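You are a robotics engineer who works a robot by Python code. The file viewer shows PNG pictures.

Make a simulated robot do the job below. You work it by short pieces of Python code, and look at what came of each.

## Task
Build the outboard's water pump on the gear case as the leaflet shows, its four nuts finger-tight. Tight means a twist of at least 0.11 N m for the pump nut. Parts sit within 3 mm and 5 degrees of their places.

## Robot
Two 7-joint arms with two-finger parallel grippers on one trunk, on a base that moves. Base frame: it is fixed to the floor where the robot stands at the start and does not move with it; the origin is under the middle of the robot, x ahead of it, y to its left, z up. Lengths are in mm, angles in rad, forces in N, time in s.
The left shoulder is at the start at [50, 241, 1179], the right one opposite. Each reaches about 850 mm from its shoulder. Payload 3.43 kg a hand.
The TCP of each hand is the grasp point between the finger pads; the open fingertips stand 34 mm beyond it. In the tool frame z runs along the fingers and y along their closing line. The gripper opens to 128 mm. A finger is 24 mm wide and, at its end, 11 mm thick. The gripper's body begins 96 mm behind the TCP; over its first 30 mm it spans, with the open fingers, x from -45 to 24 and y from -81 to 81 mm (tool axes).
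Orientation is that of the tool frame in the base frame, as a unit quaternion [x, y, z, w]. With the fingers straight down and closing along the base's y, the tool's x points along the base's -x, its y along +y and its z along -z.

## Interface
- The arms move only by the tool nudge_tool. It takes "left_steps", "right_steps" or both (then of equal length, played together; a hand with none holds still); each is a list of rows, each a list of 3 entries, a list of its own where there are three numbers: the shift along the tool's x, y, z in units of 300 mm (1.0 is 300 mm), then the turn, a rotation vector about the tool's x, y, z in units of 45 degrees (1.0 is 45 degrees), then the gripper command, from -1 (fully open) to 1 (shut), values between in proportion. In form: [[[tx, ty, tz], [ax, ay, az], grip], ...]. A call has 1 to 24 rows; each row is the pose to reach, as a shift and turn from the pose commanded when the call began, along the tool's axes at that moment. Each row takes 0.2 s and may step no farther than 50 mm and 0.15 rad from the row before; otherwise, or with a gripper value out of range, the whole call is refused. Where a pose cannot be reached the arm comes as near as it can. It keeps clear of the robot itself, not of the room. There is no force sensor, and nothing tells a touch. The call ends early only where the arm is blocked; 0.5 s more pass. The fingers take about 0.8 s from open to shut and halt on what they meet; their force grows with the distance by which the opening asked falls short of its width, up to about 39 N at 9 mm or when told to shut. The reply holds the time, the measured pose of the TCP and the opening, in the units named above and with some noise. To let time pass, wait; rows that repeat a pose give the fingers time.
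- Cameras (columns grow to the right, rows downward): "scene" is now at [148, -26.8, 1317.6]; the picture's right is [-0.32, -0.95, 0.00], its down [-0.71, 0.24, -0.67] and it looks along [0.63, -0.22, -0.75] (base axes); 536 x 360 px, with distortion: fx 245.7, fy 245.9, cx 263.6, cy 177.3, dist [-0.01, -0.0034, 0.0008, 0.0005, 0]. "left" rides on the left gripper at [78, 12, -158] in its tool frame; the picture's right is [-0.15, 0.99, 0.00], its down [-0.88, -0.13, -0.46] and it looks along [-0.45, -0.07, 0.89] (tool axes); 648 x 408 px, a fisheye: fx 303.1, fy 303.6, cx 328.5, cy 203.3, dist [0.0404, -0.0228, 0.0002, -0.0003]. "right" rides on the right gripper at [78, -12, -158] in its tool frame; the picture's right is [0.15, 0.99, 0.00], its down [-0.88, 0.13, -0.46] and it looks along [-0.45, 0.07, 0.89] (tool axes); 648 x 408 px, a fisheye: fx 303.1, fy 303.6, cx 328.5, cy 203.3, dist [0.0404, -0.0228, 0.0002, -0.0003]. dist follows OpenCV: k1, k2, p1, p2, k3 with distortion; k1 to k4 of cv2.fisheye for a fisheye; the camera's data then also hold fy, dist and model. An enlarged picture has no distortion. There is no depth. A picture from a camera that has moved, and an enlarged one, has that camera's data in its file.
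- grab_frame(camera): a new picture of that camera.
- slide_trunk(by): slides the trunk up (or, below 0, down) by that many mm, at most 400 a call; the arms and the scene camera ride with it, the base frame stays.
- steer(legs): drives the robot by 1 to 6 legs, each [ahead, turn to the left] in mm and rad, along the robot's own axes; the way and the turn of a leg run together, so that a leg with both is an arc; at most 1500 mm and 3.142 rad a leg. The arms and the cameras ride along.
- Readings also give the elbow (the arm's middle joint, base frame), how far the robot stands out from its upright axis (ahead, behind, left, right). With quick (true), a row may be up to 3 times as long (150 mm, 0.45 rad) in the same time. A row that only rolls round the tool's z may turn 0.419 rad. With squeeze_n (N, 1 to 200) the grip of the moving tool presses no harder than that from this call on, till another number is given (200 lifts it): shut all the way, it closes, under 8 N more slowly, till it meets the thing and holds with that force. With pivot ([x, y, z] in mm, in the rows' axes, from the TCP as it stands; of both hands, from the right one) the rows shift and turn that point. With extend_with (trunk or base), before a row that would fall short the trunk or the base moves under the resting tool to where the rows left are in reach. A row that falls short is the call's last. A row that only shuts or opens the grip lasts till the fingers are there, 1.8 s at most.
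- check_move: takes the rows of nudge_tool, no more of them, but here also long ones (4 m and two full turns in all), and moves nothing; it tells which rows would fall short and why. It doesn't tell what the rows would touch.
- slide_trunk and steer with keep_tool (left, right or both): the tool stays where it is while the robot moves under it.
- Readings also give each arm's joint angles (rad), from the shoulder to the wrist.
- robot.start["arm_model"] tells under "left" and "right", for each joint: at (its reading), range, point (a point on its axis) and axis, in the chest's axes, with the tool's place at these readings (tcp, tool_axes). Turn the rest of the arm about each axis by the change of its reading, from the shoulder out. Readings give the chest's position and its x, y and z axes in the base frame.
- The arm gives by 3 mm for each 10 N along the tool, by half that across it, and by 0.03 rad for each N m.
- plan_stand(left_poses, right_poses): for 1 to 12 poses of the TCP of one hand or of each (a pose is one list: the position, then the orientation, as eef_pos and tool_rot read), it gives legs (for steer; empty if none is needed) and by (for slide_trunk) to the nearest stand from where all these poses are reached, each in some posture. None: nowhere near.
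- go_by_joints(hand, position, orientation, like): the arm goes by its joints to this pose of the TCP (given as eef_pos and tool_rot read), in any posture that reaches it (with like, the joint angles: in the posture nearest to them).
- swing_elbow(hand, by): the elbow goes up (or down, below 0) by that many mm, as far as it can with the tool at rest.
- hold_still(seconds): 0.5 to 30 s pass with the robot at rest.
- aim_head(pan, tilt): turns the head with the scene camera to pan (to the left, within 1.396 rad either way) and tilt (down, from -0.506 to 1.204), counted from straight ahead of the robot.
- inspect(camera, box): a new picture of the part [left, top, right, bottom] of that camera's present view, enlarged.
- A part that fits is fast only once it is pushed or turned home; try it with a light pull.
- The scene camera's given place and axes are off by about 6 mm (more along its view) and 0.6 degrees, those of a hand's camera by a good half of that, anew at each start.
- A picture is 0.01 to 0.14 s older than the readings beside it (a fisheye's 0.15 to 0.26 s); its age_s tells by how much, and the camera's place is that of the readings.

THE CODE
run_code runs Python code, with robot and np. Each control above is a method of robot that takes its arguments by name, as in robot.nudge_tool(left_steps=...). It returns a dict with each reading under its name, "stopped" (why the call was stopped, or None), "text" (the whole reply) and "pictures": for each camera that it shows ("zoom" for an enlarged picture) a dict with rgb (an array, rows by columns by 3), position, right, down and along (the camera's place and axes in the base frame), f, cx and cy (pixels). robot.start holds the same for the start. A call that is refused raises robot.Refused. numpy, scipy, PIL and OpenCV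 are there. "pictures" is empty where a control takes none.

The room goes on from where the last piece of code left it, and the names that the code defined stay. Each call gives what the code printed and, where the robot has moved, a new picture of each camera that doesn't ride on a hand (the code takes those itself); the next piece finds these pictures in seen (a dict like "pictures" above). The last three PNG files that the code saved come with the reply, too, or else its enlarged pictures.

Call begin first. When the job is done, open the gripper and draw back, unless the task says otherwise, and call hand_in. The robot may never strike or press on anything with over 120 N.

Request:
begin()

```text
The code runs in /workdir/runs/start0.
time_s: 0.0
left_eef_pos: [440.8, -0.0, 1090.0]
left_tool_rot: [-0.001, 1.0, 0.0, 0.0]
left_gripper_width: 128.1
left_joint angles: [1.819, 0.18, -1.419, 1.452, 1.796, -1.789, 1.318]
left_elbow: [347.6, 274.3, 1256.7]
right_eef_pos: [297.3, -411.2, 1156.5]
right_tool_rot: [0.0, 1.0, 0.0, -0.001]
right_gripper_width: 127.8
right_joint angles: [0.29, 1.984, 0.18, 1.977, 2.147, -1.822, 0.459]
right_elbow: [31.4, -525.0, 1307.2]
trunk travel left (down, up): [-350.0, 51.0]
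robot x, y, heading: [2.1, -0.9, 0.004]
stands out: [486.0, 280.0, 338.0, 595.0]
chest position: [0.5, -0.1, 1179.4]
chest axes: [[1.0, 0.0, 0.0], [0.0, 1.0, 0.0], [0.0, 0.0, 1.0]]
head pan, tilt: [-0.33, 0.841]
at 0 s; pictures: scene
```

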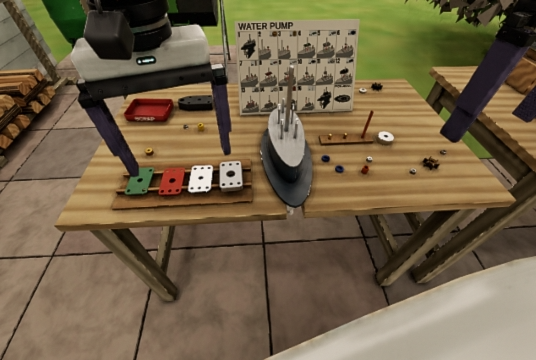

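```python
from PIL import Image
print(robot.start.keys())
print(robot.start['arm_model'])
def save(p,name):
    Image.fromarray(p['rgb']).save(name)
r=robot.inspect(camera='scene',box=[230,12,366,120])
print(r['text'])
z=r['pictures']['zoom']; print(z['rgb'].shape, {k:v for k,v in z.items() if k!='rgb'})
save(z,'a.png')
r=robot.inspect(camera='scene',box=[300,70,460,190]); save(r['pictures']['zoom'],'b.png')
r=robot.inspect(camera='scene',box=[100,85,270,215]); save(r['pictures']['zoom'],'c.png')
```

```text
dict_keys(['stopped', 'text', 'time_s', 'left_eef_pos', 'left_tool_rot', 'left_gripper_width', 'left_joint angles', 'left_elbow', 'right_eef_pos', 'right_tool_rot', 'right_gripper_width', 'right_joint angles', 'right_elbow', 'trunk travel left (down, up)', 'robot x, y, heading', 'stands out', 'chest position', 'chest axes', 'head pan, tilt', 'pictures', 'arm_model'])
{'left': {'at': [1.81863, 0.17907, -1.41895, 1.45246, 1.79525, -1.78931, 1.3179], 'range': [[-1.15192, 2.96706], [-0.40143, 2.56563], [-2.56563, 2.56563], [0.03491, 2.51327], [-2.86234, 2.86234], [-2.00713, 2.00713], [-3.00197, 3.00197]], 'point': [[50.0, 176.7, 0.0], [50.0, 241.1, 0.0], [138.7, 257.7, 22.4], [348.4, 276.9, 78.6], [390.6, 192.0, 103.8], [440.6, -0.7, 148.0], [440.6, -0.7, 93.0]], 'axis': [[0.0, -1.0, 0.0], [-0.2452, 0.0, 0.9695], [-0.954, -0.178, -0.2413], [0.2685, -0.1489, -0.9517], [-0.2452, 0.9449, -0.217], [-0.9679, -0.2512, 0.0001], [0.0001, 0.0002, 1.0]], 'slides': [False, False, False, False, False, False, False], 'tcp': [440.6, -0.8, -88.0], 'tool_axes': [[-1.0, -0.0011, 0.0001], [-0.0011, 1.0, -0.0002], [-0.0001, -0.0002, -1.0]]}, 'right': {'at': [0.28972, 1.98514, 0.17994, 1.97816, 2.14728, -1.82282, 0.4585], 'range': [[-1.15192, 2.96706], [-0.40143, 2.56563], [-2.56563, 2.56563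], [0.03491, 2.51327], [-2.86234, 2.86234], [-2.00713, 2.00713], [-3.00197, 3.00197]], 'point': [[50.0, -176.8, 0.0], [50.0, -241.2, 0.0], [39.3, -326.3, 35.9], [32.3, -523.5, 128.4], [120.6, -498.6, 162.8], [297.7, -411.1, 213.7], [297.7, -411.1, 158.7]], 'axis': [[0.0, -1.0, 0.0], [-0.9583, 0.0, -0.2856], [-0.115, -0.9154, 0.3858], [-0.4288, 0.396, 0.812], [0.8683, 0.4289, 0.2494], [0.4429, -0.8966, -0.0001], [0.0, 0.0001, -1.0]], 'slides': [False, False, False, False, False, False, False], 'tcp': [297.8, -411.0, -22.3], 'tool_axes': [[-1.0, -0.0002, 0.0], [-0.0002, 1.0, 0.0001], [0.0, 0.0001, -1.0]]}}
3.27 times; it has an f, cx and cy of its own
(357, 536, 3) {'position': array([ 148. ,  -26.8, 1317.6]), 'right': array([-0.3244, -0.9459,  0.    ]), 'down': array([-0.7057,  0.242 , -0.666 ]), 'along': array([ 0.6299, -0.216 , -0.746 ]), 'f': 802.8, 'cx': 154.7, 'cy': 544.5, 'age_s': 0.031}
at 0 s; pictures: a.png, b.png, c.png
```

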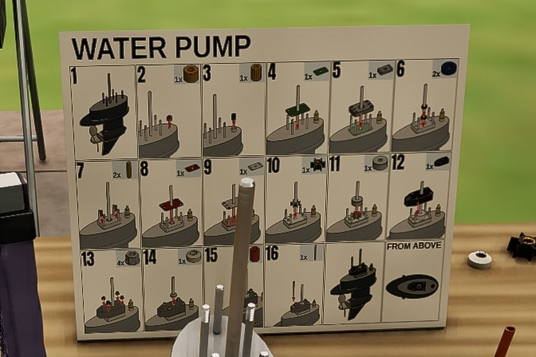

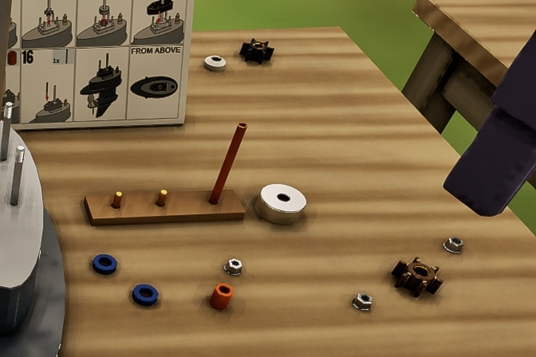

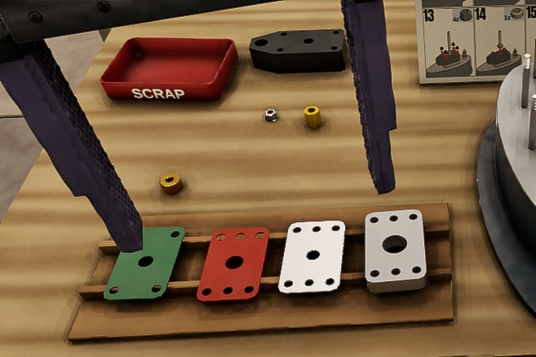

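```python
def zoom(cam,box,name,scale=2):
    r=robot.inspect(camera=cam,box=box); z=r['pictures']['zoom']
    im=Image.fromarray(z['rgb']); im=im.resize((int(im.width*scale),int(im.height*scale)),Image.LANCZOS); im.save(name)
    return z
z=zoom('scene',[236,28,300,71],'a.png')
z=zoom('scene',[296,28,360,71],'b.png')
z=zoom('scene',[236,70,300,113],'c.png')
```

```text
at 0 s; pictures: a.png, b.png, c.png
```

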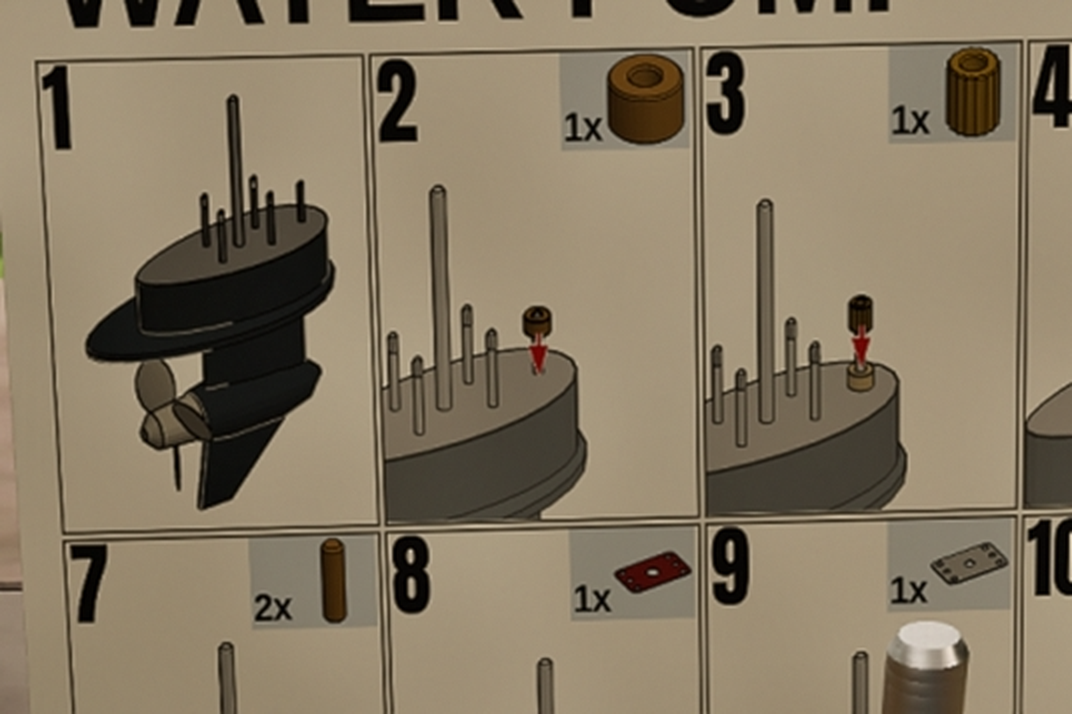

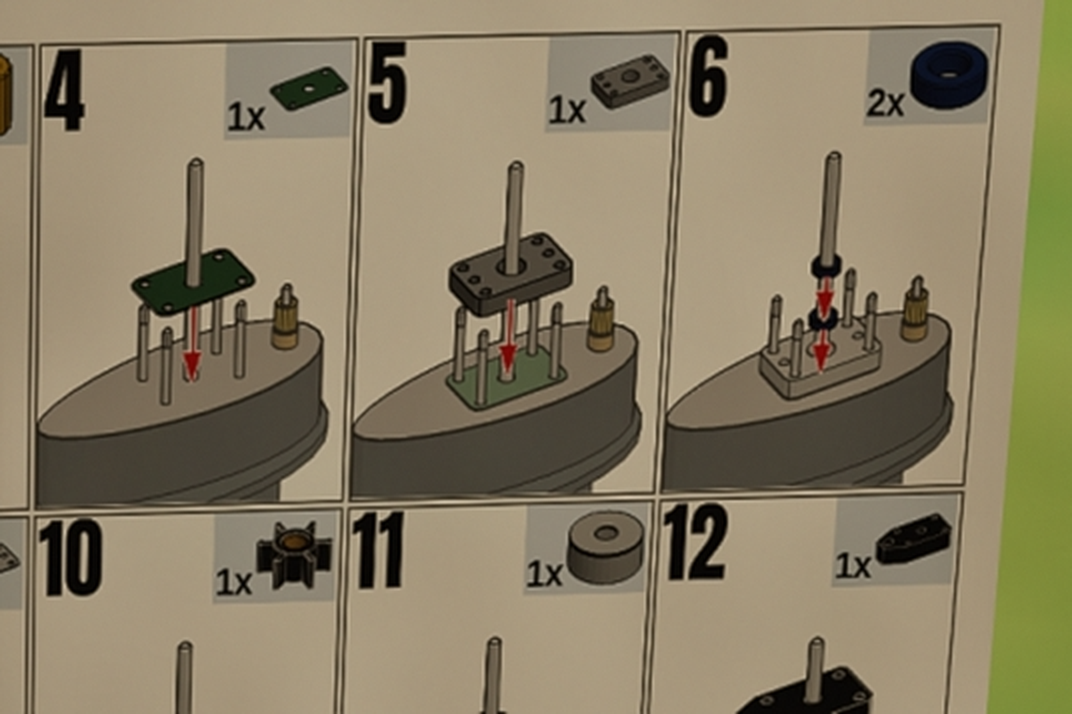

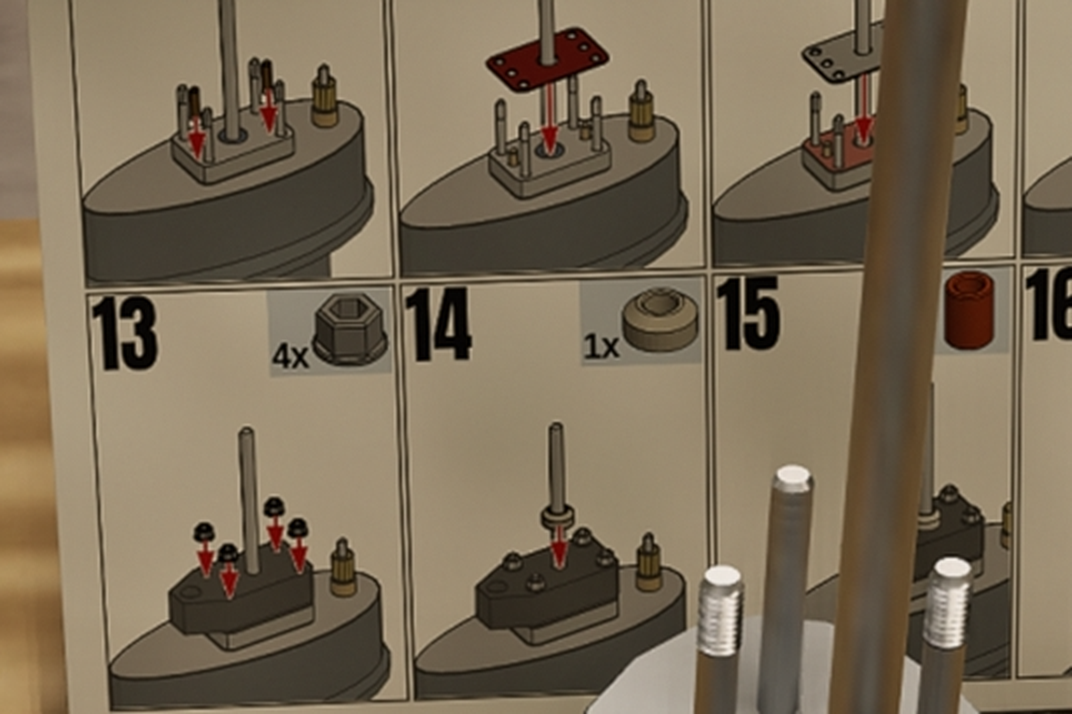

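```python
z=zoom('scene',[296,70,360,113],'a.png')
for c in ['left','right']:
    r=robot.grab_frame(camera=c); p=r['pictures'][c]; print({k:v for k,v in p.items() if k!='rgb'})
    im=Image.fromarray(p['rgb']); im.resize((1296,816),Image.LANCZOS).save(c+'.png')
```

```text
{'position': array([ 362.7,    9.9, 1249.7]), 'right': array([ 1.451e-01,  9.894e-01, -6.000e-04]), 'down': array([ 0.8806, -0.129 ,  0.4561]), 'along': array([ 0.4511, -0.0667, -0.8899]), 'f': 303.1, 'cx': 328.5, 'cy': 203.3, 'fy': 303.6, 'dist': array([ 0.0404, -0.0228,  0.0002, -0.0003]), 'model': 'fisheye', 'age_s': 0.188}
{'position': array([ 220.4, -423.9, 1313.7]), 'right': array([-1.455e-01,  9.894e-01,  3.000e-04]), 'down': array([0.88  , 0.1294, 0.457 ]), 'along': array([ 0.4521,  0.0667, -0.8895]), 'f': 303.1, 'cx': 328.5, 'cy': 203.3, 'fy': 303.6, 'dist': array([ 0.0404, -0.0228,  0.0002, -0.0003]), 'model': 'fisheye', 'age_s': 0.209}
at 0 s; pictures: a.png, left.png, right.png
```

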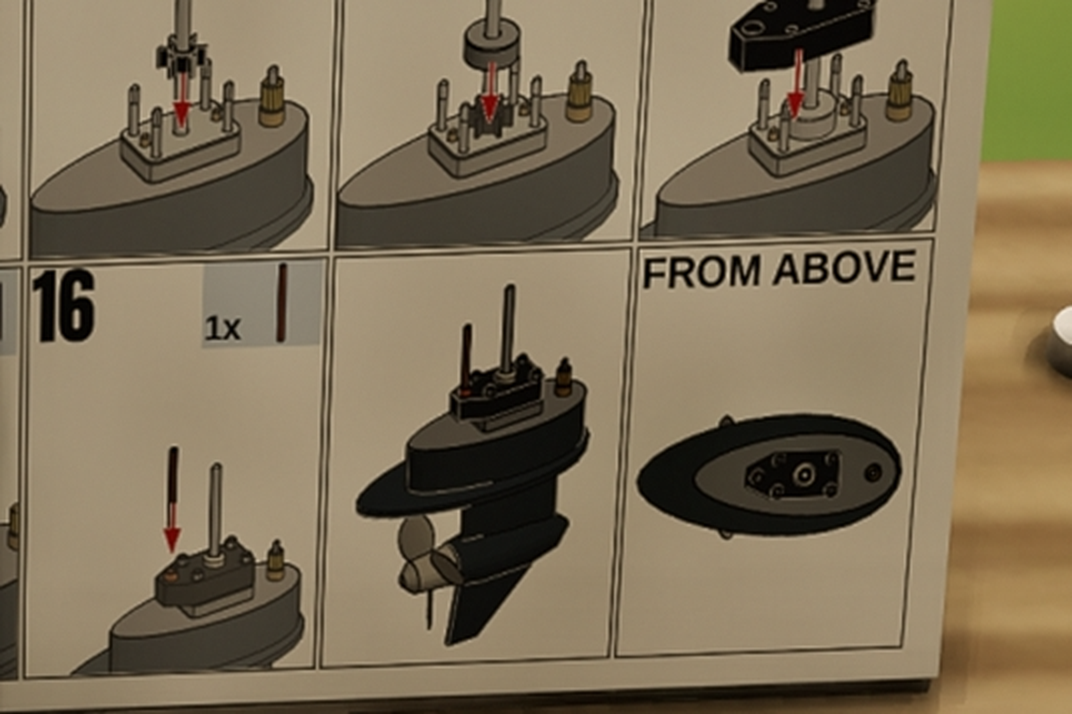

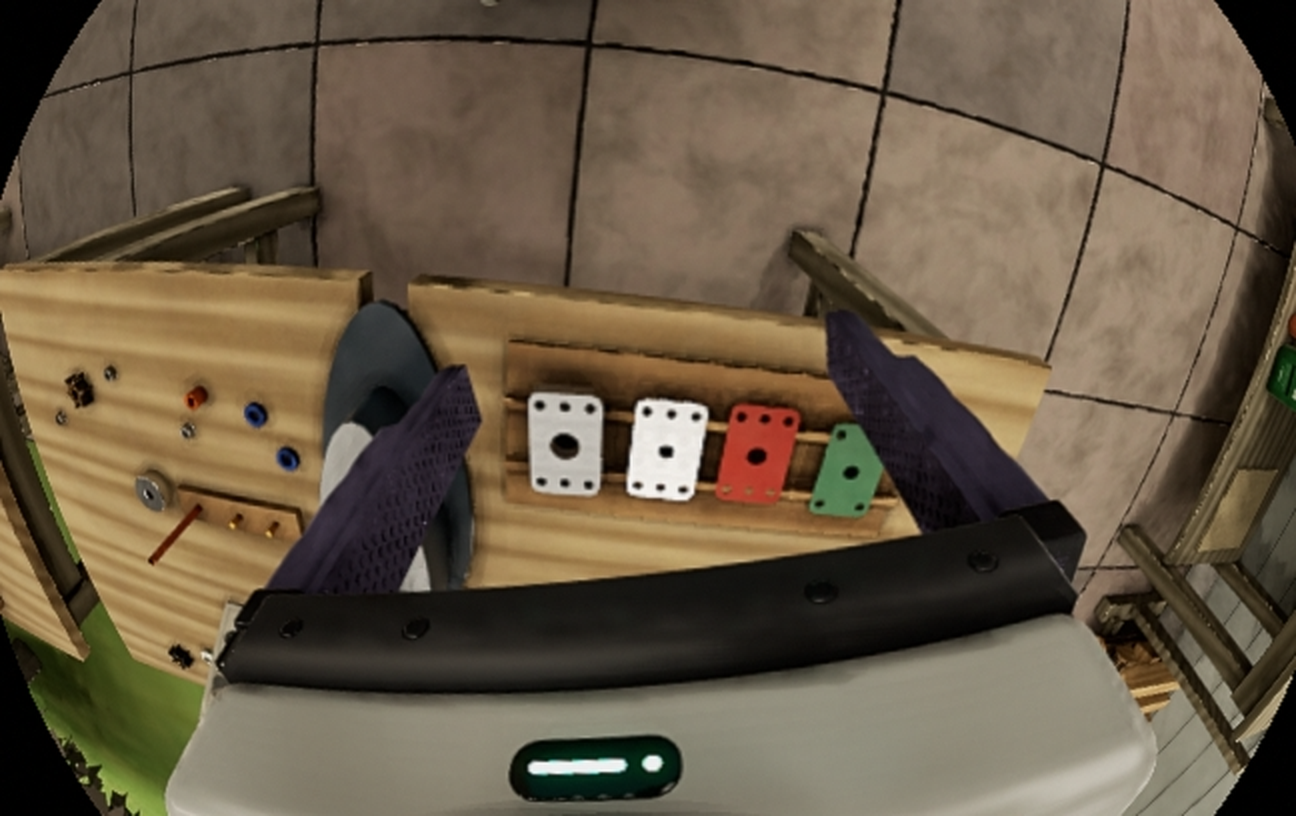

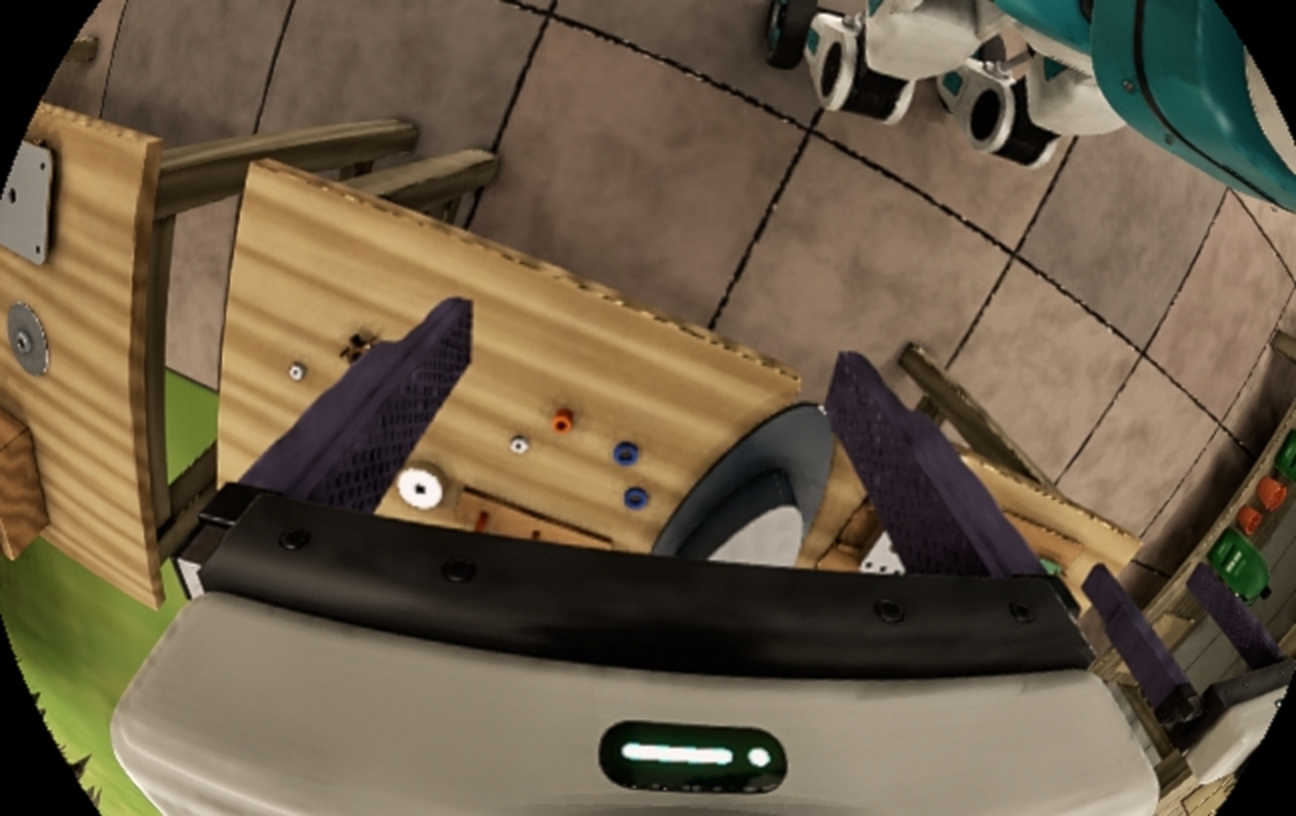

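```python
z=zoom('scene',[350,72,400,105],'a.png')
z=zoom('scene',[400,140,460,180],'b.png')
z=zoom('scene',[310,105,400,180],'c.png')
```

```text
at 0 s; pictures: a.png, b.png, c.png
```

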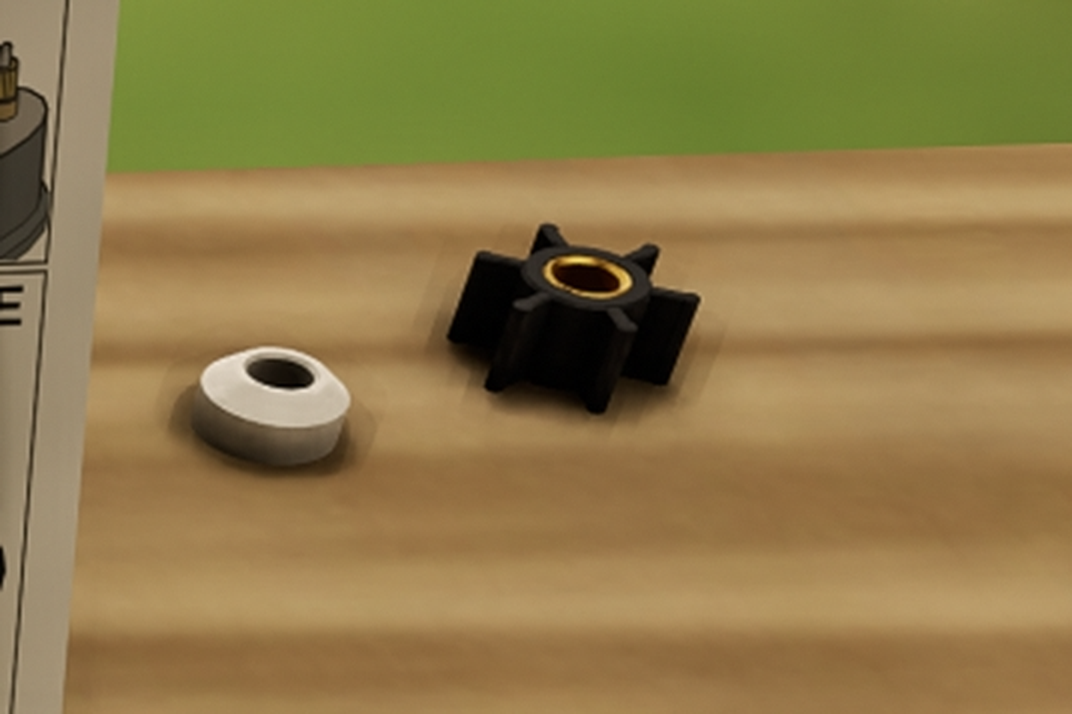

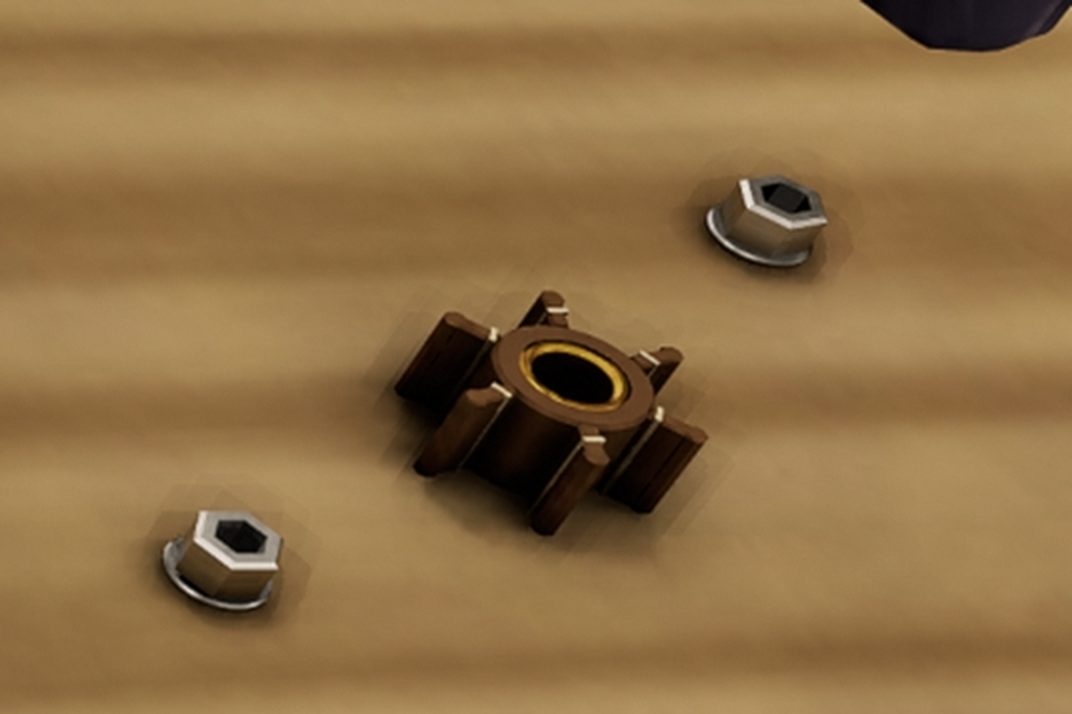

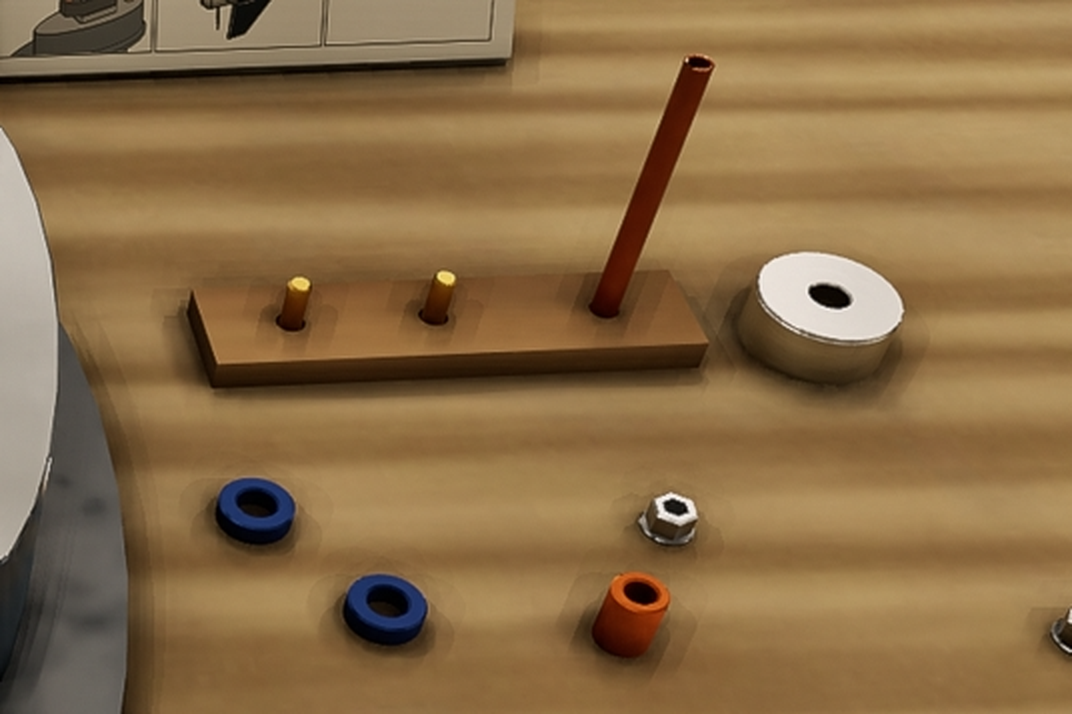

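```python
z=zoom('scene',[245,60,335,180],'a.png')
z=zoom('scene',[140,88,230,160],'b.png')
z=zoom('scene',[150,150,260,210],'c.png')
```

```text
at 0 s; pictures: a.png, b.png, c.png
```

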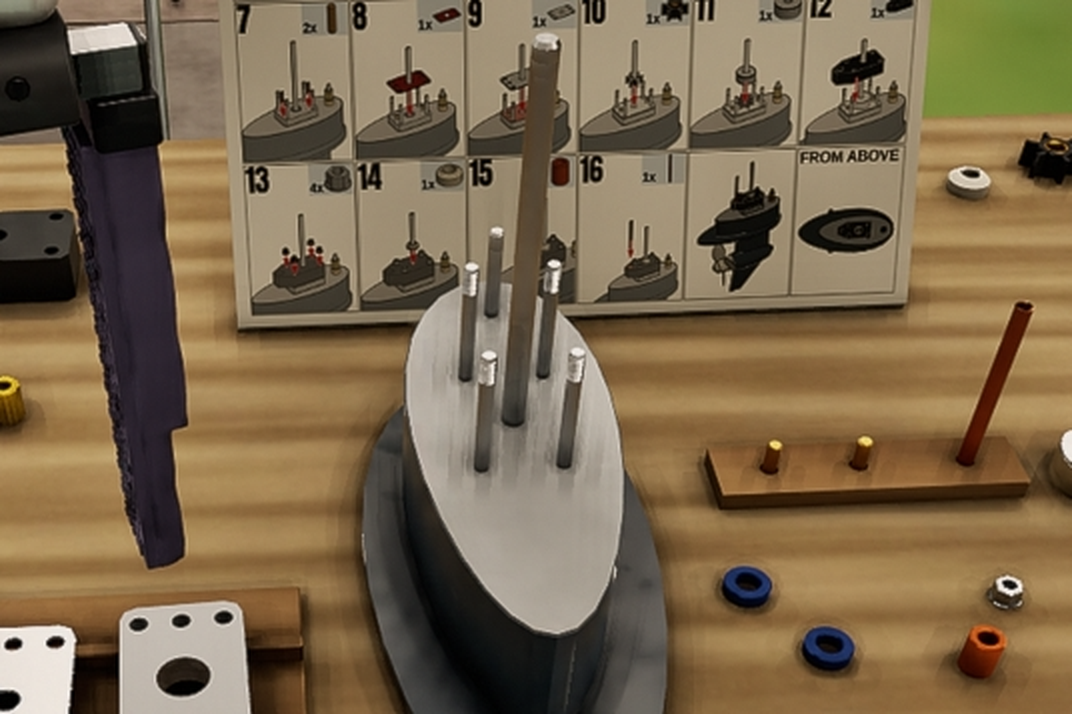

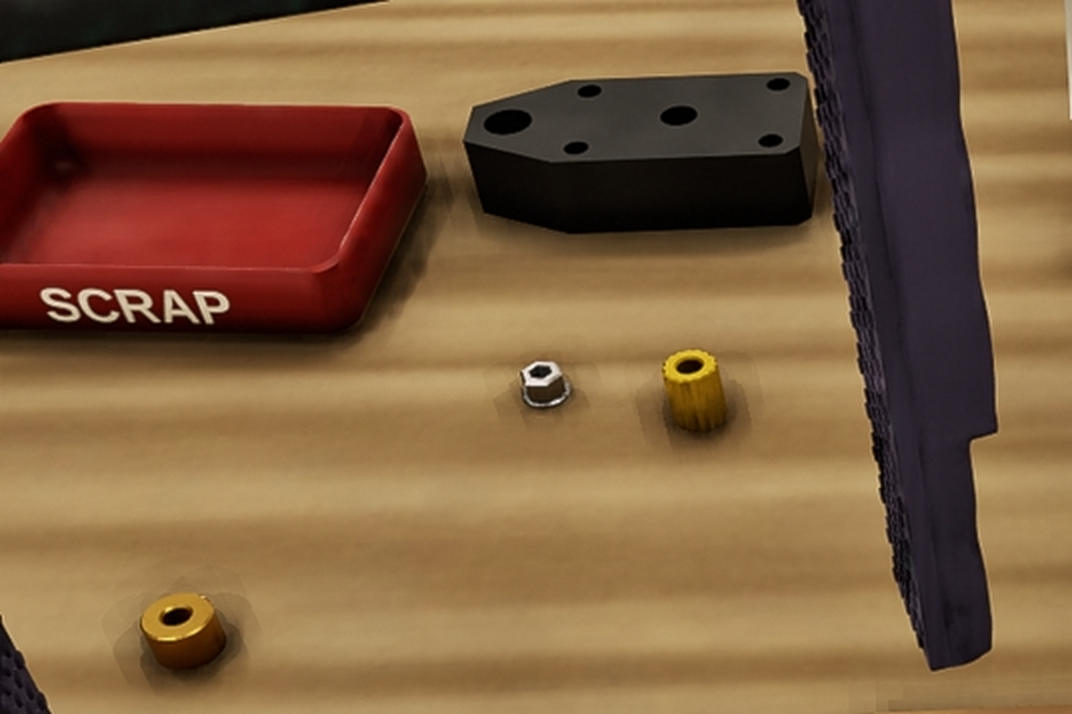

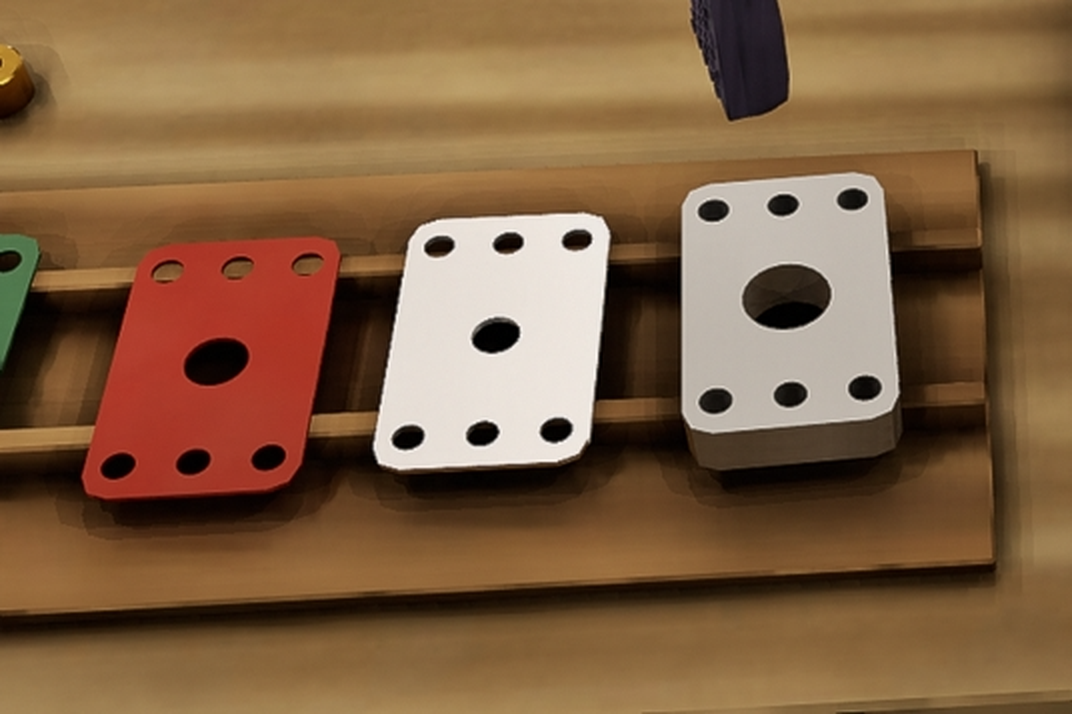

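```python
import cv2, pickle
from scipy.spatial.transform import Rotation as Rot
from scipy.optimize import least_squares
np.set_printoptions(precision=2,suppress=True,linewidth=150)
def camR(p): return np.array([p['right'],p['down'],p['along']],float).T
def pixdir(p,u,v):
    fx=p['f']; fy=p.get('fy',fx)
    if p.get('model')=='fisheye':
        x=(u-p['cx'])/fx; y=(v-p['cy'])/fy; td=np.hypot(x,y); k=p['dist']; t=td
        for i in range(20):
            t2=t*t; t-= (t*(1+k[0]*t2+k[1]*t2**2+k[2]*t2**3+k[3]*t2**4)-td)/(1+3*k[0]*t2+5*k[1]*t2**2+7*k[2]*t2**3+9*k[3]*t2**4)
        d=np.array([np.sin(t)*x/max(td,1e-9),np.sin(t)*y/max(td,1e-9),np.cos(t)])
    elif 'dist' in p:
        K=np.array([[fx,0,p['cx']],[0,fy,p['cy']],[0,0,1.]])
        q=cv2.undistortPoints(np.array([[[u,v]]],float),K,np.array(p['dist'],float))[0,0]; d=np.array([q[0],q[1],1])
    else:
        d=np.array([(u-p['cx'])/fx,(v-p['cy'])/fy,1])
    return d/np.linalg.norm(d)
def ray(p,u,v):
    d=camR(p)@pixdir(p,u,v); return np.array(p['position'],float), d/np.linalg.norm(d)
def projc(p,c):
    c=np.atleast_2d(c); fx=p['f']; fy=p.get('fy',fx)
    if p.get('model')=='fisheye':
        r=np.hypot(c[:,0],c[:,1]); t=np.arctan2(r,c[:,2]); k=p['dist']; t2=t*t
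        td=t*(1+k[0]*t2+k[1]*t2**2+k[2]*t2**3+k[3]*t2**4); s=td/np.maximum(r,1e-9)
        return np.c_[p['cx']+fx*s*c[:,0],p['cy']+fy*s*c[:,1]]
    if 'dist' in p:
        K=np.array([[fx,0,p['cx']],[0,fy,p['cy']],[0,0,1.]])
        return cv2.projectPoints(c.astype(float),np.zeros(3),np.zeros(3),K,np.array(p['dist'],float))[0][:,0]
    return np.c_[p['cx']+fx*c[:,0]/c[:,2],p['cy']+fy*c[:,1]/c[:,2]]
def proj(p,P):
    P=np.array(P,float); o=projc(p,(np.atleast_2d(P)-p['position'])@camR(p)); return o[0] if P.ndim==1 else o
def tri(rays):
    A=np.zeros((3,3));b=np.zeros(3)
    for o,d in rays:
        M=np.eye(3)-np.outer(d,d);A+=M;b+=M@o
    P=np.linalg.solve(A,b); return P,[round(float(np.linalg.norm(np.cross(P-o,d))),2) for o,d in rays]
def onz(p,u,v,z):
    o,d=ray(p,u,v); return o+d*(z-o[2])/d[2]
S=robot.grab_frame(camera='scene')['pictures']['scene']
L=robot.grab_frame(camera='left')['pictures']['left']
Rr=robot.grab_frame(camera='right')['pictures']['right']
print('seal1',tri([ray(S,326,158),ray(L,144,229),ray(Rr,318,249)]))
print('seal2',tri([ray(S,339.5,169),ray(L,128,207),ray(Rr,313,227)]))
print('cup',tri([ray(S,386,135),ray(L,75,247),ray(Rr,210,244)]))
print('base',tri([ray(S,231,174),ray(L,282.5,222)]))
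print('red',tri([ray(S,172,180),ray(L,378,228)]))
for i in range(6):
    r=robot.grab_frame(camera='left'); print(r.keys() if i==0 else '', r['pictures']['left']['position'],r['pictures']['left']['along'])
r=robot.inspect(camera='left',box=[250,180,320,260]); print(r['text']); print({k:v for k,v in r['pictures']['zoom'].items() if k!='rgb'}, r['pictures']['zoom']['rgb'].shape)
save(r['pictures']['zoom'],'a.png')
for i in range(4):
    r=robot.hold_still(seconds=0.5); print(r['left_eef_pos'],r['left_tool_rot'],r['right_eef_pos'],r['right_tool_rot'],r['chest position'],r['robot x, y, heading'])
print(r['text'])
```

```text
seal1 (array([ 595.02, -388.87,  799.04]), [7.61, 4.97, 4.08])
seal2 (array([ 543.33, -405.71,  797.51]), [7.63, 5.34, 3.75])
cup (array([ 612.77, -617.24,  813.03]), [9.43, 4.62, 6.01])
base (array([584.9 , -90.63, 849.27]), [4.72, 4.72])
red (array([629.67,  57.82, 831.33]), [5.99, 5.99])
dict_keys(['stopped', 'text', 'taken', 'pictures']) [ 362.7    9.9 1249.7] [ 0.45 -0.07 -0.89]
 [ 362.7    9.9 1249.7] [ 0.45 -0.07 -0.89]
 [ 362.7    9.9 1249.7] [ 0.45 -0.07 -0.89]
 [ 362.7    9.9 1249.7] [ 0.45 -0.07 -0.89]
 [ 362.7    9.9 1249.7] [ 0.45 -0.07 -0.89]
 [ 362.7    9.9 1249.7] [ 0.45 -0.07 -0.89]
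7.88 times; it has an f, cx and cy of its own
{'position': array([ 362.7,    9.9, 1249.7]), 'right': array([ 0.15,  0.99, -0.  ]), 'down': array([ 0.88, -0.13,  0.46]), 'along': array([ 0.45, -0.07, -0.89]), 'f': 2389.4, 'cx': 676.7, 'cy': 187.8, 'age_s': 0.188} (648, 648, 3)
[440.8, -0.0, 1090.0] [-0.001, 1.0, 0.0, 0.0] [297.2, -411.2, 1156.5] [0.0, 1.0, 0.0, -0.001] [0.5, -0.1, 1179.3] [2.1, -0.9, 0.004]
[440.8, -0.0, 1090.0] [-0.001, 1.0, 0.0, 0.0] [297.3, -411.2, 1156.5] [0.0, 1.0, 0.0, -0.001] [0.5, -0.1, 1179.3] [2.1, -0.9, 0.004]
[440.8, -0.0, 1090.0] [-0.001, 1.0, 0.0, 0.0] [297.3, -411.2, 1156.5] [0.0, 1.0, 0.0, -0.001] [0.5, -0.1, 1179.3] [2.1, -0.9, 0.004]
[440.8, -0.0, 1090.0] [-0.001, 1.0, 0.0, 0.0] [297.3, -411.2, 1156.5] [0.0, 1.0, 0.0, -0.001] [0.5, -0.1, 1179.3] [2.1, -0.9, 0.004]
time_s: 2.0
left_eef_pos: [440.8, -0.0, 1090.0]
left_tool_rot: [-0.001, 1.0, 0.0, 0.0]
left_gripper_width: 128.1
left_joint angles: [1.819, 0.18, -1.419, 1.452, 1.796, -1.789, 1.318]
left_elbow: [347.6, 274.3, 1256.7]
right_eef_pos: [297.3, -411.2, 1156.5]
right_tool_rot: [0.0, 1.0, 0.0, -0.001]
right_gripper_width: 127.8
right_joint angles: [0.29, 1.984, 0.18, 1.977, 2.147, -1.822, 0.459]
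right_elbow: [31.4, -525.0, 1307.2]
trunk travel left (down, up): [-350.0, 51.0]
robot x, y, heading: [2.1, -0.9, 0.004]
stands out: [486.0, 280.0, 338.0, 595.0]
chest position: [0.5, -0.1, 1179.3]
chest axes: [[1.0, 0.0, 0.0], [0.0, 1.0, 0.0], [0.0, 0.0, 1.0]]
head pan, tilt: [-0.33, 0.841]
at 2 s; pictures: scene, a.png
```

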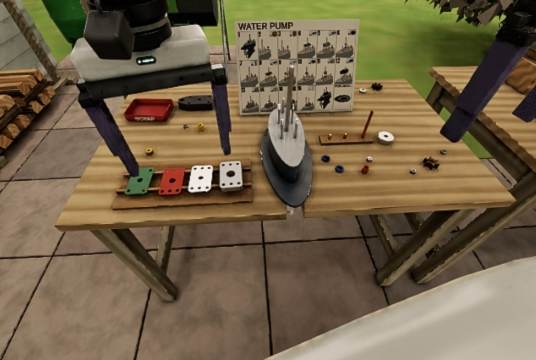

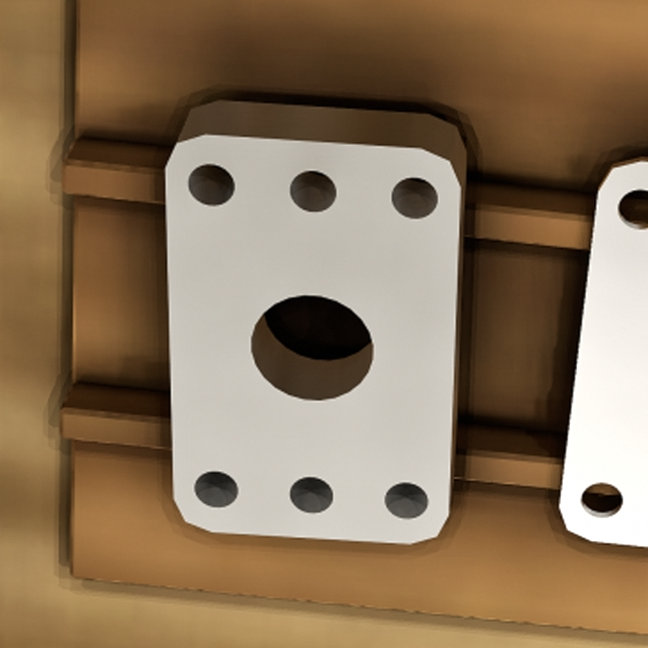

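```python
pts=dict(seal1=(326,158,802),seal2=(339.5,169,802),cup=(386,135,815),imp=(377,86,815),sling=(363.5,90.5,805),nut1=(370,158,805),nut2=(412.5,170.5,805),nut3=(443.5,151.5,805),nut4=(185.5,126,805),old=(432,161,815),grom=(366,168,815),pin1=(330,135,825),pin2=(345.5,134.5,825),tube=(363,137,805),bush=(149,150,810),coup=(200.5,125,815),house=(199,99.5,825),green=(140,180,825),red=(172,180,825),plate=(201.5,177,825),base=(231,174,840),
 c1=(55,226,795),c2=(515,201,795),c3=(405,80,795),leafL=(241,115,795),leafR=(353,111,795))
for k,(u,v,z) in pts.items(): print(k,onz(S,u,v,z))
for z in [860,880,900,920]: print(z,onz(S,287,130.5,z))
for cam in ['left']:
    pass
```

```text
seal1 [ 596.17 -380.14  802.  ]
seal2 [ 542.49 -394.95  802.  ]
cup [ 617.8  -608.47  815.  ]
imp [ 898.51 -778.9   815.  ]
sling [ 899.59 -717.89  805.  ]
nut1 [ 550.67 -503.76  805.  ]
nut2 [ 466.88 -589.16  805.  ]
nut3 [ 501.55 -738.82  805.  ]
nut4 [892.29   2.58 805.  ]
old [ 473.2  -659.94  815.  ]
grom [ 511.59 -459.14  815.  ]
pin1 [ 665.95 -427.55  825.  ]
pin2 [ 652.24 -475.65  825.  ]
tube [ 642.79 -541.44  805.  ]
bush [798.23 124.11 810.  ]
coup [866.73 -46.92 815.  ]
house [1013.5   -66.76  825.  ]
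green [662.07 145.94 825.  ]
red [634.16  64.75 825.  ]
plate [619.26 -11.59 825.  ]
base [590.22 -87.52 840.  ]
c1 [604.41 356.22 795.  ]
c2 [ 293.22 -783.33  795.  ]
c3 [ 934.46 -961.54  795.  ]
leafL [ 907.74 -199.11  795.  ]
leafR [ 796.69 -605.16  795.  ]
860 [ 690.06 -287.13  860.  ]
880 [ 666.37 -275.75  880.  ]
900 [ 642.68 -264.37  900.  ]
920 [ 618.99 -252.99  920.  ]
at 2 s; pictures: none, as the robot has not moved
```

```python
for (u,v) in [(395,33),(420,55),(450,60),(515,83),(490,75),(560,40),(600,80),(645,105)]:
    print((u,v),[onz(Rr,u,v,z).round() for z in (0,150,400,800)])
def toolR(yaw,tilt=0.0):
    # tool down, yaw about base z; tilt>0: fingers point forward (toward tool -x side)
    return Rot.from_euler('z',yaw)*Rot.from_euler('y',-tilt)*Rot.from_quat([0,1,0,0])
print(toolR(0,0.5).as_matrix())
def pose(P,R): return list(map(float,P))+list(map(float,R.as_quat()))
H=-0.267
for t in [0,0.4,0.8]:
    try:
        print(t,robot.plan_stand(right_poses=[pose([898,-779,830],toolR(H,t))])['text'])
        print(t,robot.plan_stand(left_poses=[pose([1013,-67,830],toolR(H,t))])['text'])
    except Exception as e: print(e)
z=zoom('right',[360,0,648,190],'a.png',1.5)
```

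```text
(395, 33) [array([  65., -168.,    0.]), array([  83., -197.,  150.]), array([ 113., -246.,  400.]), array([ 160., -324.,  800.])]
(420, 55) [array([134., -45.,  -0.]), array([144., -88., 150.]), array([ 160., -160.,  400.]), array([ 187., -276.,  800.])]
(450, 60) [array([122.,  94.,   0.]), array([133.,  35., 150.]), array([152., -64., 400.]), array([ 182., -221.,  800.])]
(515, 83) [array([132., 450.,   0.]), array([142., 350., 150.]), array([159., 184., 400.]), array([186., -82., 800.])]
(490, 75) [array([135., 305.,   0.]), array([145., 221., 150.]), array([161.,  83., 400.]), array([ 187., -139.,  800.])]
(560, 40) [array([-169.,  670.,    0.]), array([-125.,  545.,  150.]), array([-51., 337., 400.]), array([ 68.,   4., 800.])]
(600, 80) [array([ -80., 1039.,    0.]), array([-46., 872., 150.]), array([ 11., 593., 400.]), array([103., 148., 800.])]
(645, 105) [array([-112., 1590.,    0.]), array([ -74., 1360.,  150.]), array([-11., 977., 400.]), array([ 90., 364., 800.])]
[[-0.88  0.    0.48]
 [ 0.    1.    0.  ]
 [-0.48  0.   -0.88]]
0 legs: [[0.0, -0.412], [1309.8, 0.0], [0.0, 0.412]]
by: -200.0
0 legs: [[0.0, 0.244], [309.2, 0.0], [0.0, -1.815]]
by: 0.0
0.4 legs: [[0.0, -1.25], [474.3, 0.0], [0.0, 2.297]]
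by: -100.0
0.4 legs: [[0.0, -0.244], [309.2, 0.0], [0.0, -0.279]]
by: -100.0
0.8 legs: [[0.0, -1.03], [437.3, 0.0], [0.0, 1.03]]
by: -100.0
0.8 legs: [[0.0, -0.464], [335.4, 0.0], [0.0, 0.202]]
by: 0.0
at 2 s; pictures: scene, a.png
```

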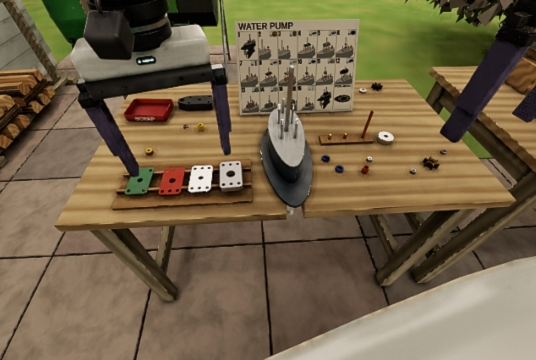

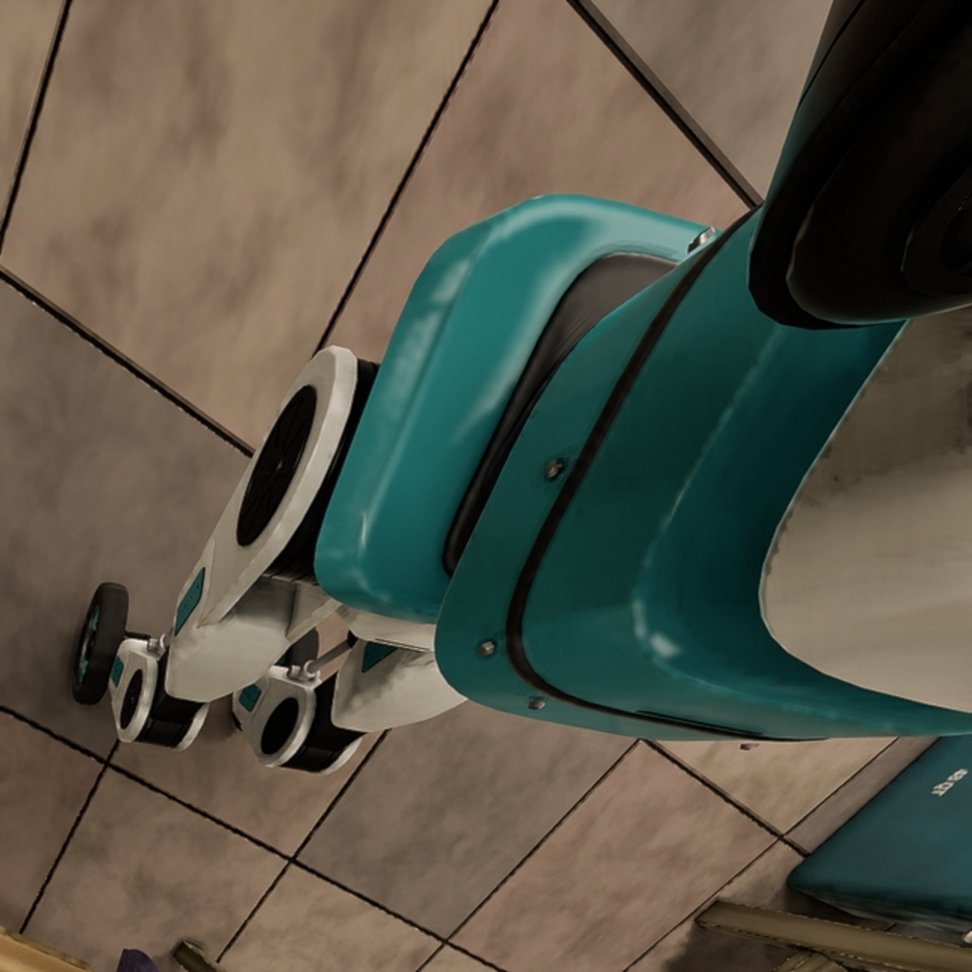

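```python
st=dict(robot.hold_still(seconds=0.5))
G={'left':-1.0,'right':-1.0}
def upd(r):
    for k,v in r.items():
        if k not in('pictures',): st[k]=v
    if r.get('stopped'): print('STOPPED:',r['stopped'])
    return r
def cur(h): return np.array(st[h+'_eef_pos'],float), Rot.from_quat(st[h+'_tool_rot'])
def gw(w): return float(np.clip(1-2*w/128.,-1,1))
def row(sh,rv,g): return [[float(x)/300 for x in sh],[float(x)/(np.pi/4) for x in rv],float(g)]
def nudge(h,rows,**kw):
    r=robot.nudge_tool(**{h+'_steps':rows},**kw); G[h]=rows[-1][2]; return upd(r)
def mkrows(h,P,R,step=35,astep=0.12,g=None):
    P0,R0=cur(h); sh=R0.inv().apply(np.array(P,float)-P0); rv=(R0.inv()*R).as_rotvec()
    n=int(max(1,np.ceil(np.linalg.norm(sh)/step),np.ceil(np.linalg.norm(rv)/astep)))
    return [row(sh*i/n,rv*i/n,G[h] if g is None else g) for i in range(1,n+1)]
def go(h,P,R=None,step=35,astep=0.12,fix=0,g=None,**kw):
    if R is None: R=cur(h)[1]
    for it in range(8):
        rows=mkrows(h,P,R,step,astep,g)
        r=nudge(h,rows[:24],**kw)
        if r.get('stopped') or len(rows)<=24: break
    for i in range(fix):
        P0,R0=cur(h)
        if r.get('stopped') or (np.linalg.norm(P0-P)<0.2 and (R0.inv()*R).magnitude()<0.003): break
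        r=nudge(h,mkrows(h,P,R,step,astep),**kw)
    P0,R0=cur(h); e=P0-np.array(P); a=(R0.inv()*R).magnitude()
    if np.linalg.norm(e)>2 or a>0.02: print('go err',h,e,round(a,3), r['text'][:300])
    return r
def rel(h,d,step=35,**kw):
    R0=cur(h)[1]; sh=R0.inv().apply(np.array(d,float)); n=int(max(1,np.ceil(np.linalg.norm(sh)/step)))
    return nudge(h,[row(sh*i/n,[0,0,0],G[h]) for i in range(1,n+1)],**kw)
def grip(h,w,**kw):
    r=nudge(h,[row([0,0,0],[0,0,0],gw(w))],**kw); return st[h+'_gripper_width']
def chk(h,P,R):
    P0,R0=cur(h); sh=R0.inv().apply(np.array(P,float)-P0); rv=(R0.inv()*R).as_rotvec()
    return robot.check_move(**{h+'_steps':[row(sh,rv,G[h])]})['text']
def show(h=None):
    for k in ([h] if h else ['left','right']):
        print(k,st[k+'_eef_pos'],st[k+'_tool_rot'],'w',st[k+'_gripper_width'],'j',st[k+'_joint angles'],'elb',st[k+'_elbow'])
    print('base',st['robot x, y, heading'],'chest',st['chest position'],'t',st['time_s'])
o,d=ray(S,290.5,66); print([ (o+d*s).round() for s in (550,600,650)])
print(chk('left',[320,300,1160],toolR(0)))
go('left',[440,0,1150]); r=go('left',[320,300,1160],toolR(0)); print(r['text'])
```

```text
[array([ 604., -241., 1097.]), array([ 645., -260., 1076.]), array([ 687., -280., 1056.])]
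every row is in reach
go err left [ 1.1 -2.1  2.4] 0.002 time_s: 3.4
left_eef_pos: [441.1, -2.1, 1152.4]
left_tool_rot: [0.0, 1.0, 0.0, 0.0]
left_gripper_width: 128.1
left_joint angles: [1.995, 0.147, -1.471, 1.326, 1.95, -1.817, 1.25]
left_elbow: [331.8, 265.6, 1305.1]
right_eef_pos: [297.3, -411.3, 1156.3]
right_tool_rot: [0.0, 1.0, 0.0, -0.001]
right_g
go err left [-1.7 -0.2 -3.5] 0.006 time_s: 5.9
left_eef_pos: [318.3, 299.8, 1156.5]
left_tool_rot: [0.0, 1.0, -0.002, 0.002]
left_gripper_width: 128.1
left_joint angles: [2.199, 1.176, -1.511, 2.059, 2.122, -1.995, 1.014]
left_elbow: [162.1, 519.4, 1258.8]
right_eef_pos: [297.3, -411.3, 1156.4]
right_tool_rot: [0.0, 1.0, 0.001, -0.00
time_s: 5.9
left_eef_pos: [318.3, 299.8, 1156.5]
left_tool_rot: [0.0, 1.0, -0.002, 0.002]
left_gripper_width: 128.1
left_joint angles: [2.199, 1.176, -1.511, 2.059, 2.122, -1.995, 1.014]
left_elbow: [162.1, 519.4, 1258.8]
right_eef_pos: [297.3, -411.3, 1156.4]
right_tool_rot: [0.0, 1.0, 0.001, -0.001]
right_gripper_width: 127.8
right_joint angles: [0.29, 1.986, 0.182, 1.976, 2.149, -1.824, 0.457]
right_elbow: [31.6, -523.1, 1306.0]
left joints allow a turn about the tool's z of: [4.014, -2.094]
trunk travel left (down, up): [-350.0, 51.0]
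robot x, y, heading: [2.1, -0.9, 0.004]
stands out: [364.0, 280.0, 583.0, 595.0]
chest position: [0.4, 0.8, 1179.4]
chest axes: [[1.0, 0.0, -0.0001], [0.0, 1.0, 0.0001], [0.0001, -0.0001, 1.0]]
head pan, tilt: [-0.33, 0.841]
at 6 s; pictures: scene
```

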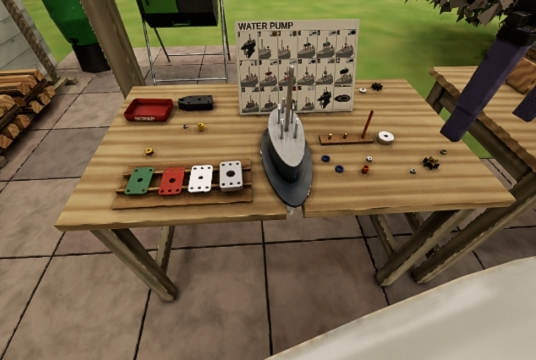

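```python
nv=np.array([np.cos(H),np.sin(H)]); tv=np.array([-np.sin(H),np.cos(H)])
tg=210*nv-88*tv
x,y,hd=st['robot x, y, heading']; d=tg-[x,y]; a=np.arctan2(d[1],d[0])
r=upd(robot.steer(legs=[[0,float(a-hd)],[float(np.linalg.norm(d)),0],[0,float(H-a)]]))
print(r['text'])
r=upd(robot.aim_head(pan=0,tilt=0.85))
```

```text
time_s: 10.7
left_eef_pos: [567.9, 68.4, 1158.7]
left_tool_rot: [0.126, 0.992, 0.0, 0.0]
left_gripper_width: 128.1
left_joint angles: [2.197, 1.175, -1.511, 2.058, 2.121, -1.997, 1.016]
left_elbow: [472.9, 317.7, 1261.1]
right_eef_pos: [369.9, -616.8, 1156.9]
right_tool_rot: [0.126, 0.992, 0.0, -0.001]
right_gripper_width: 127.8
right_joint angles: [0.286, 1.988, 0.182, 1.976, 2.149, -1.824, 0.456]
right_elbow: [82.7, -659.6, 1305.9]
trunk travel left (down, up): [-349.0, 52.0]
robot x, y, heading: [186.0, -145.4, -0.253]
stands out: [365.0, 280.0, 582.0, 595.0]
chest position: [184.8, -144.4, 1177.6]
chest axes: [[0.9679, -0.2513, 0.0], [0.2513, 0.9679, 0.0003], [-0.0001, -0.0003, 1.0]]
head pan, tilt: [-0.33, 0.841]
at 12 s; pictures: scene
```

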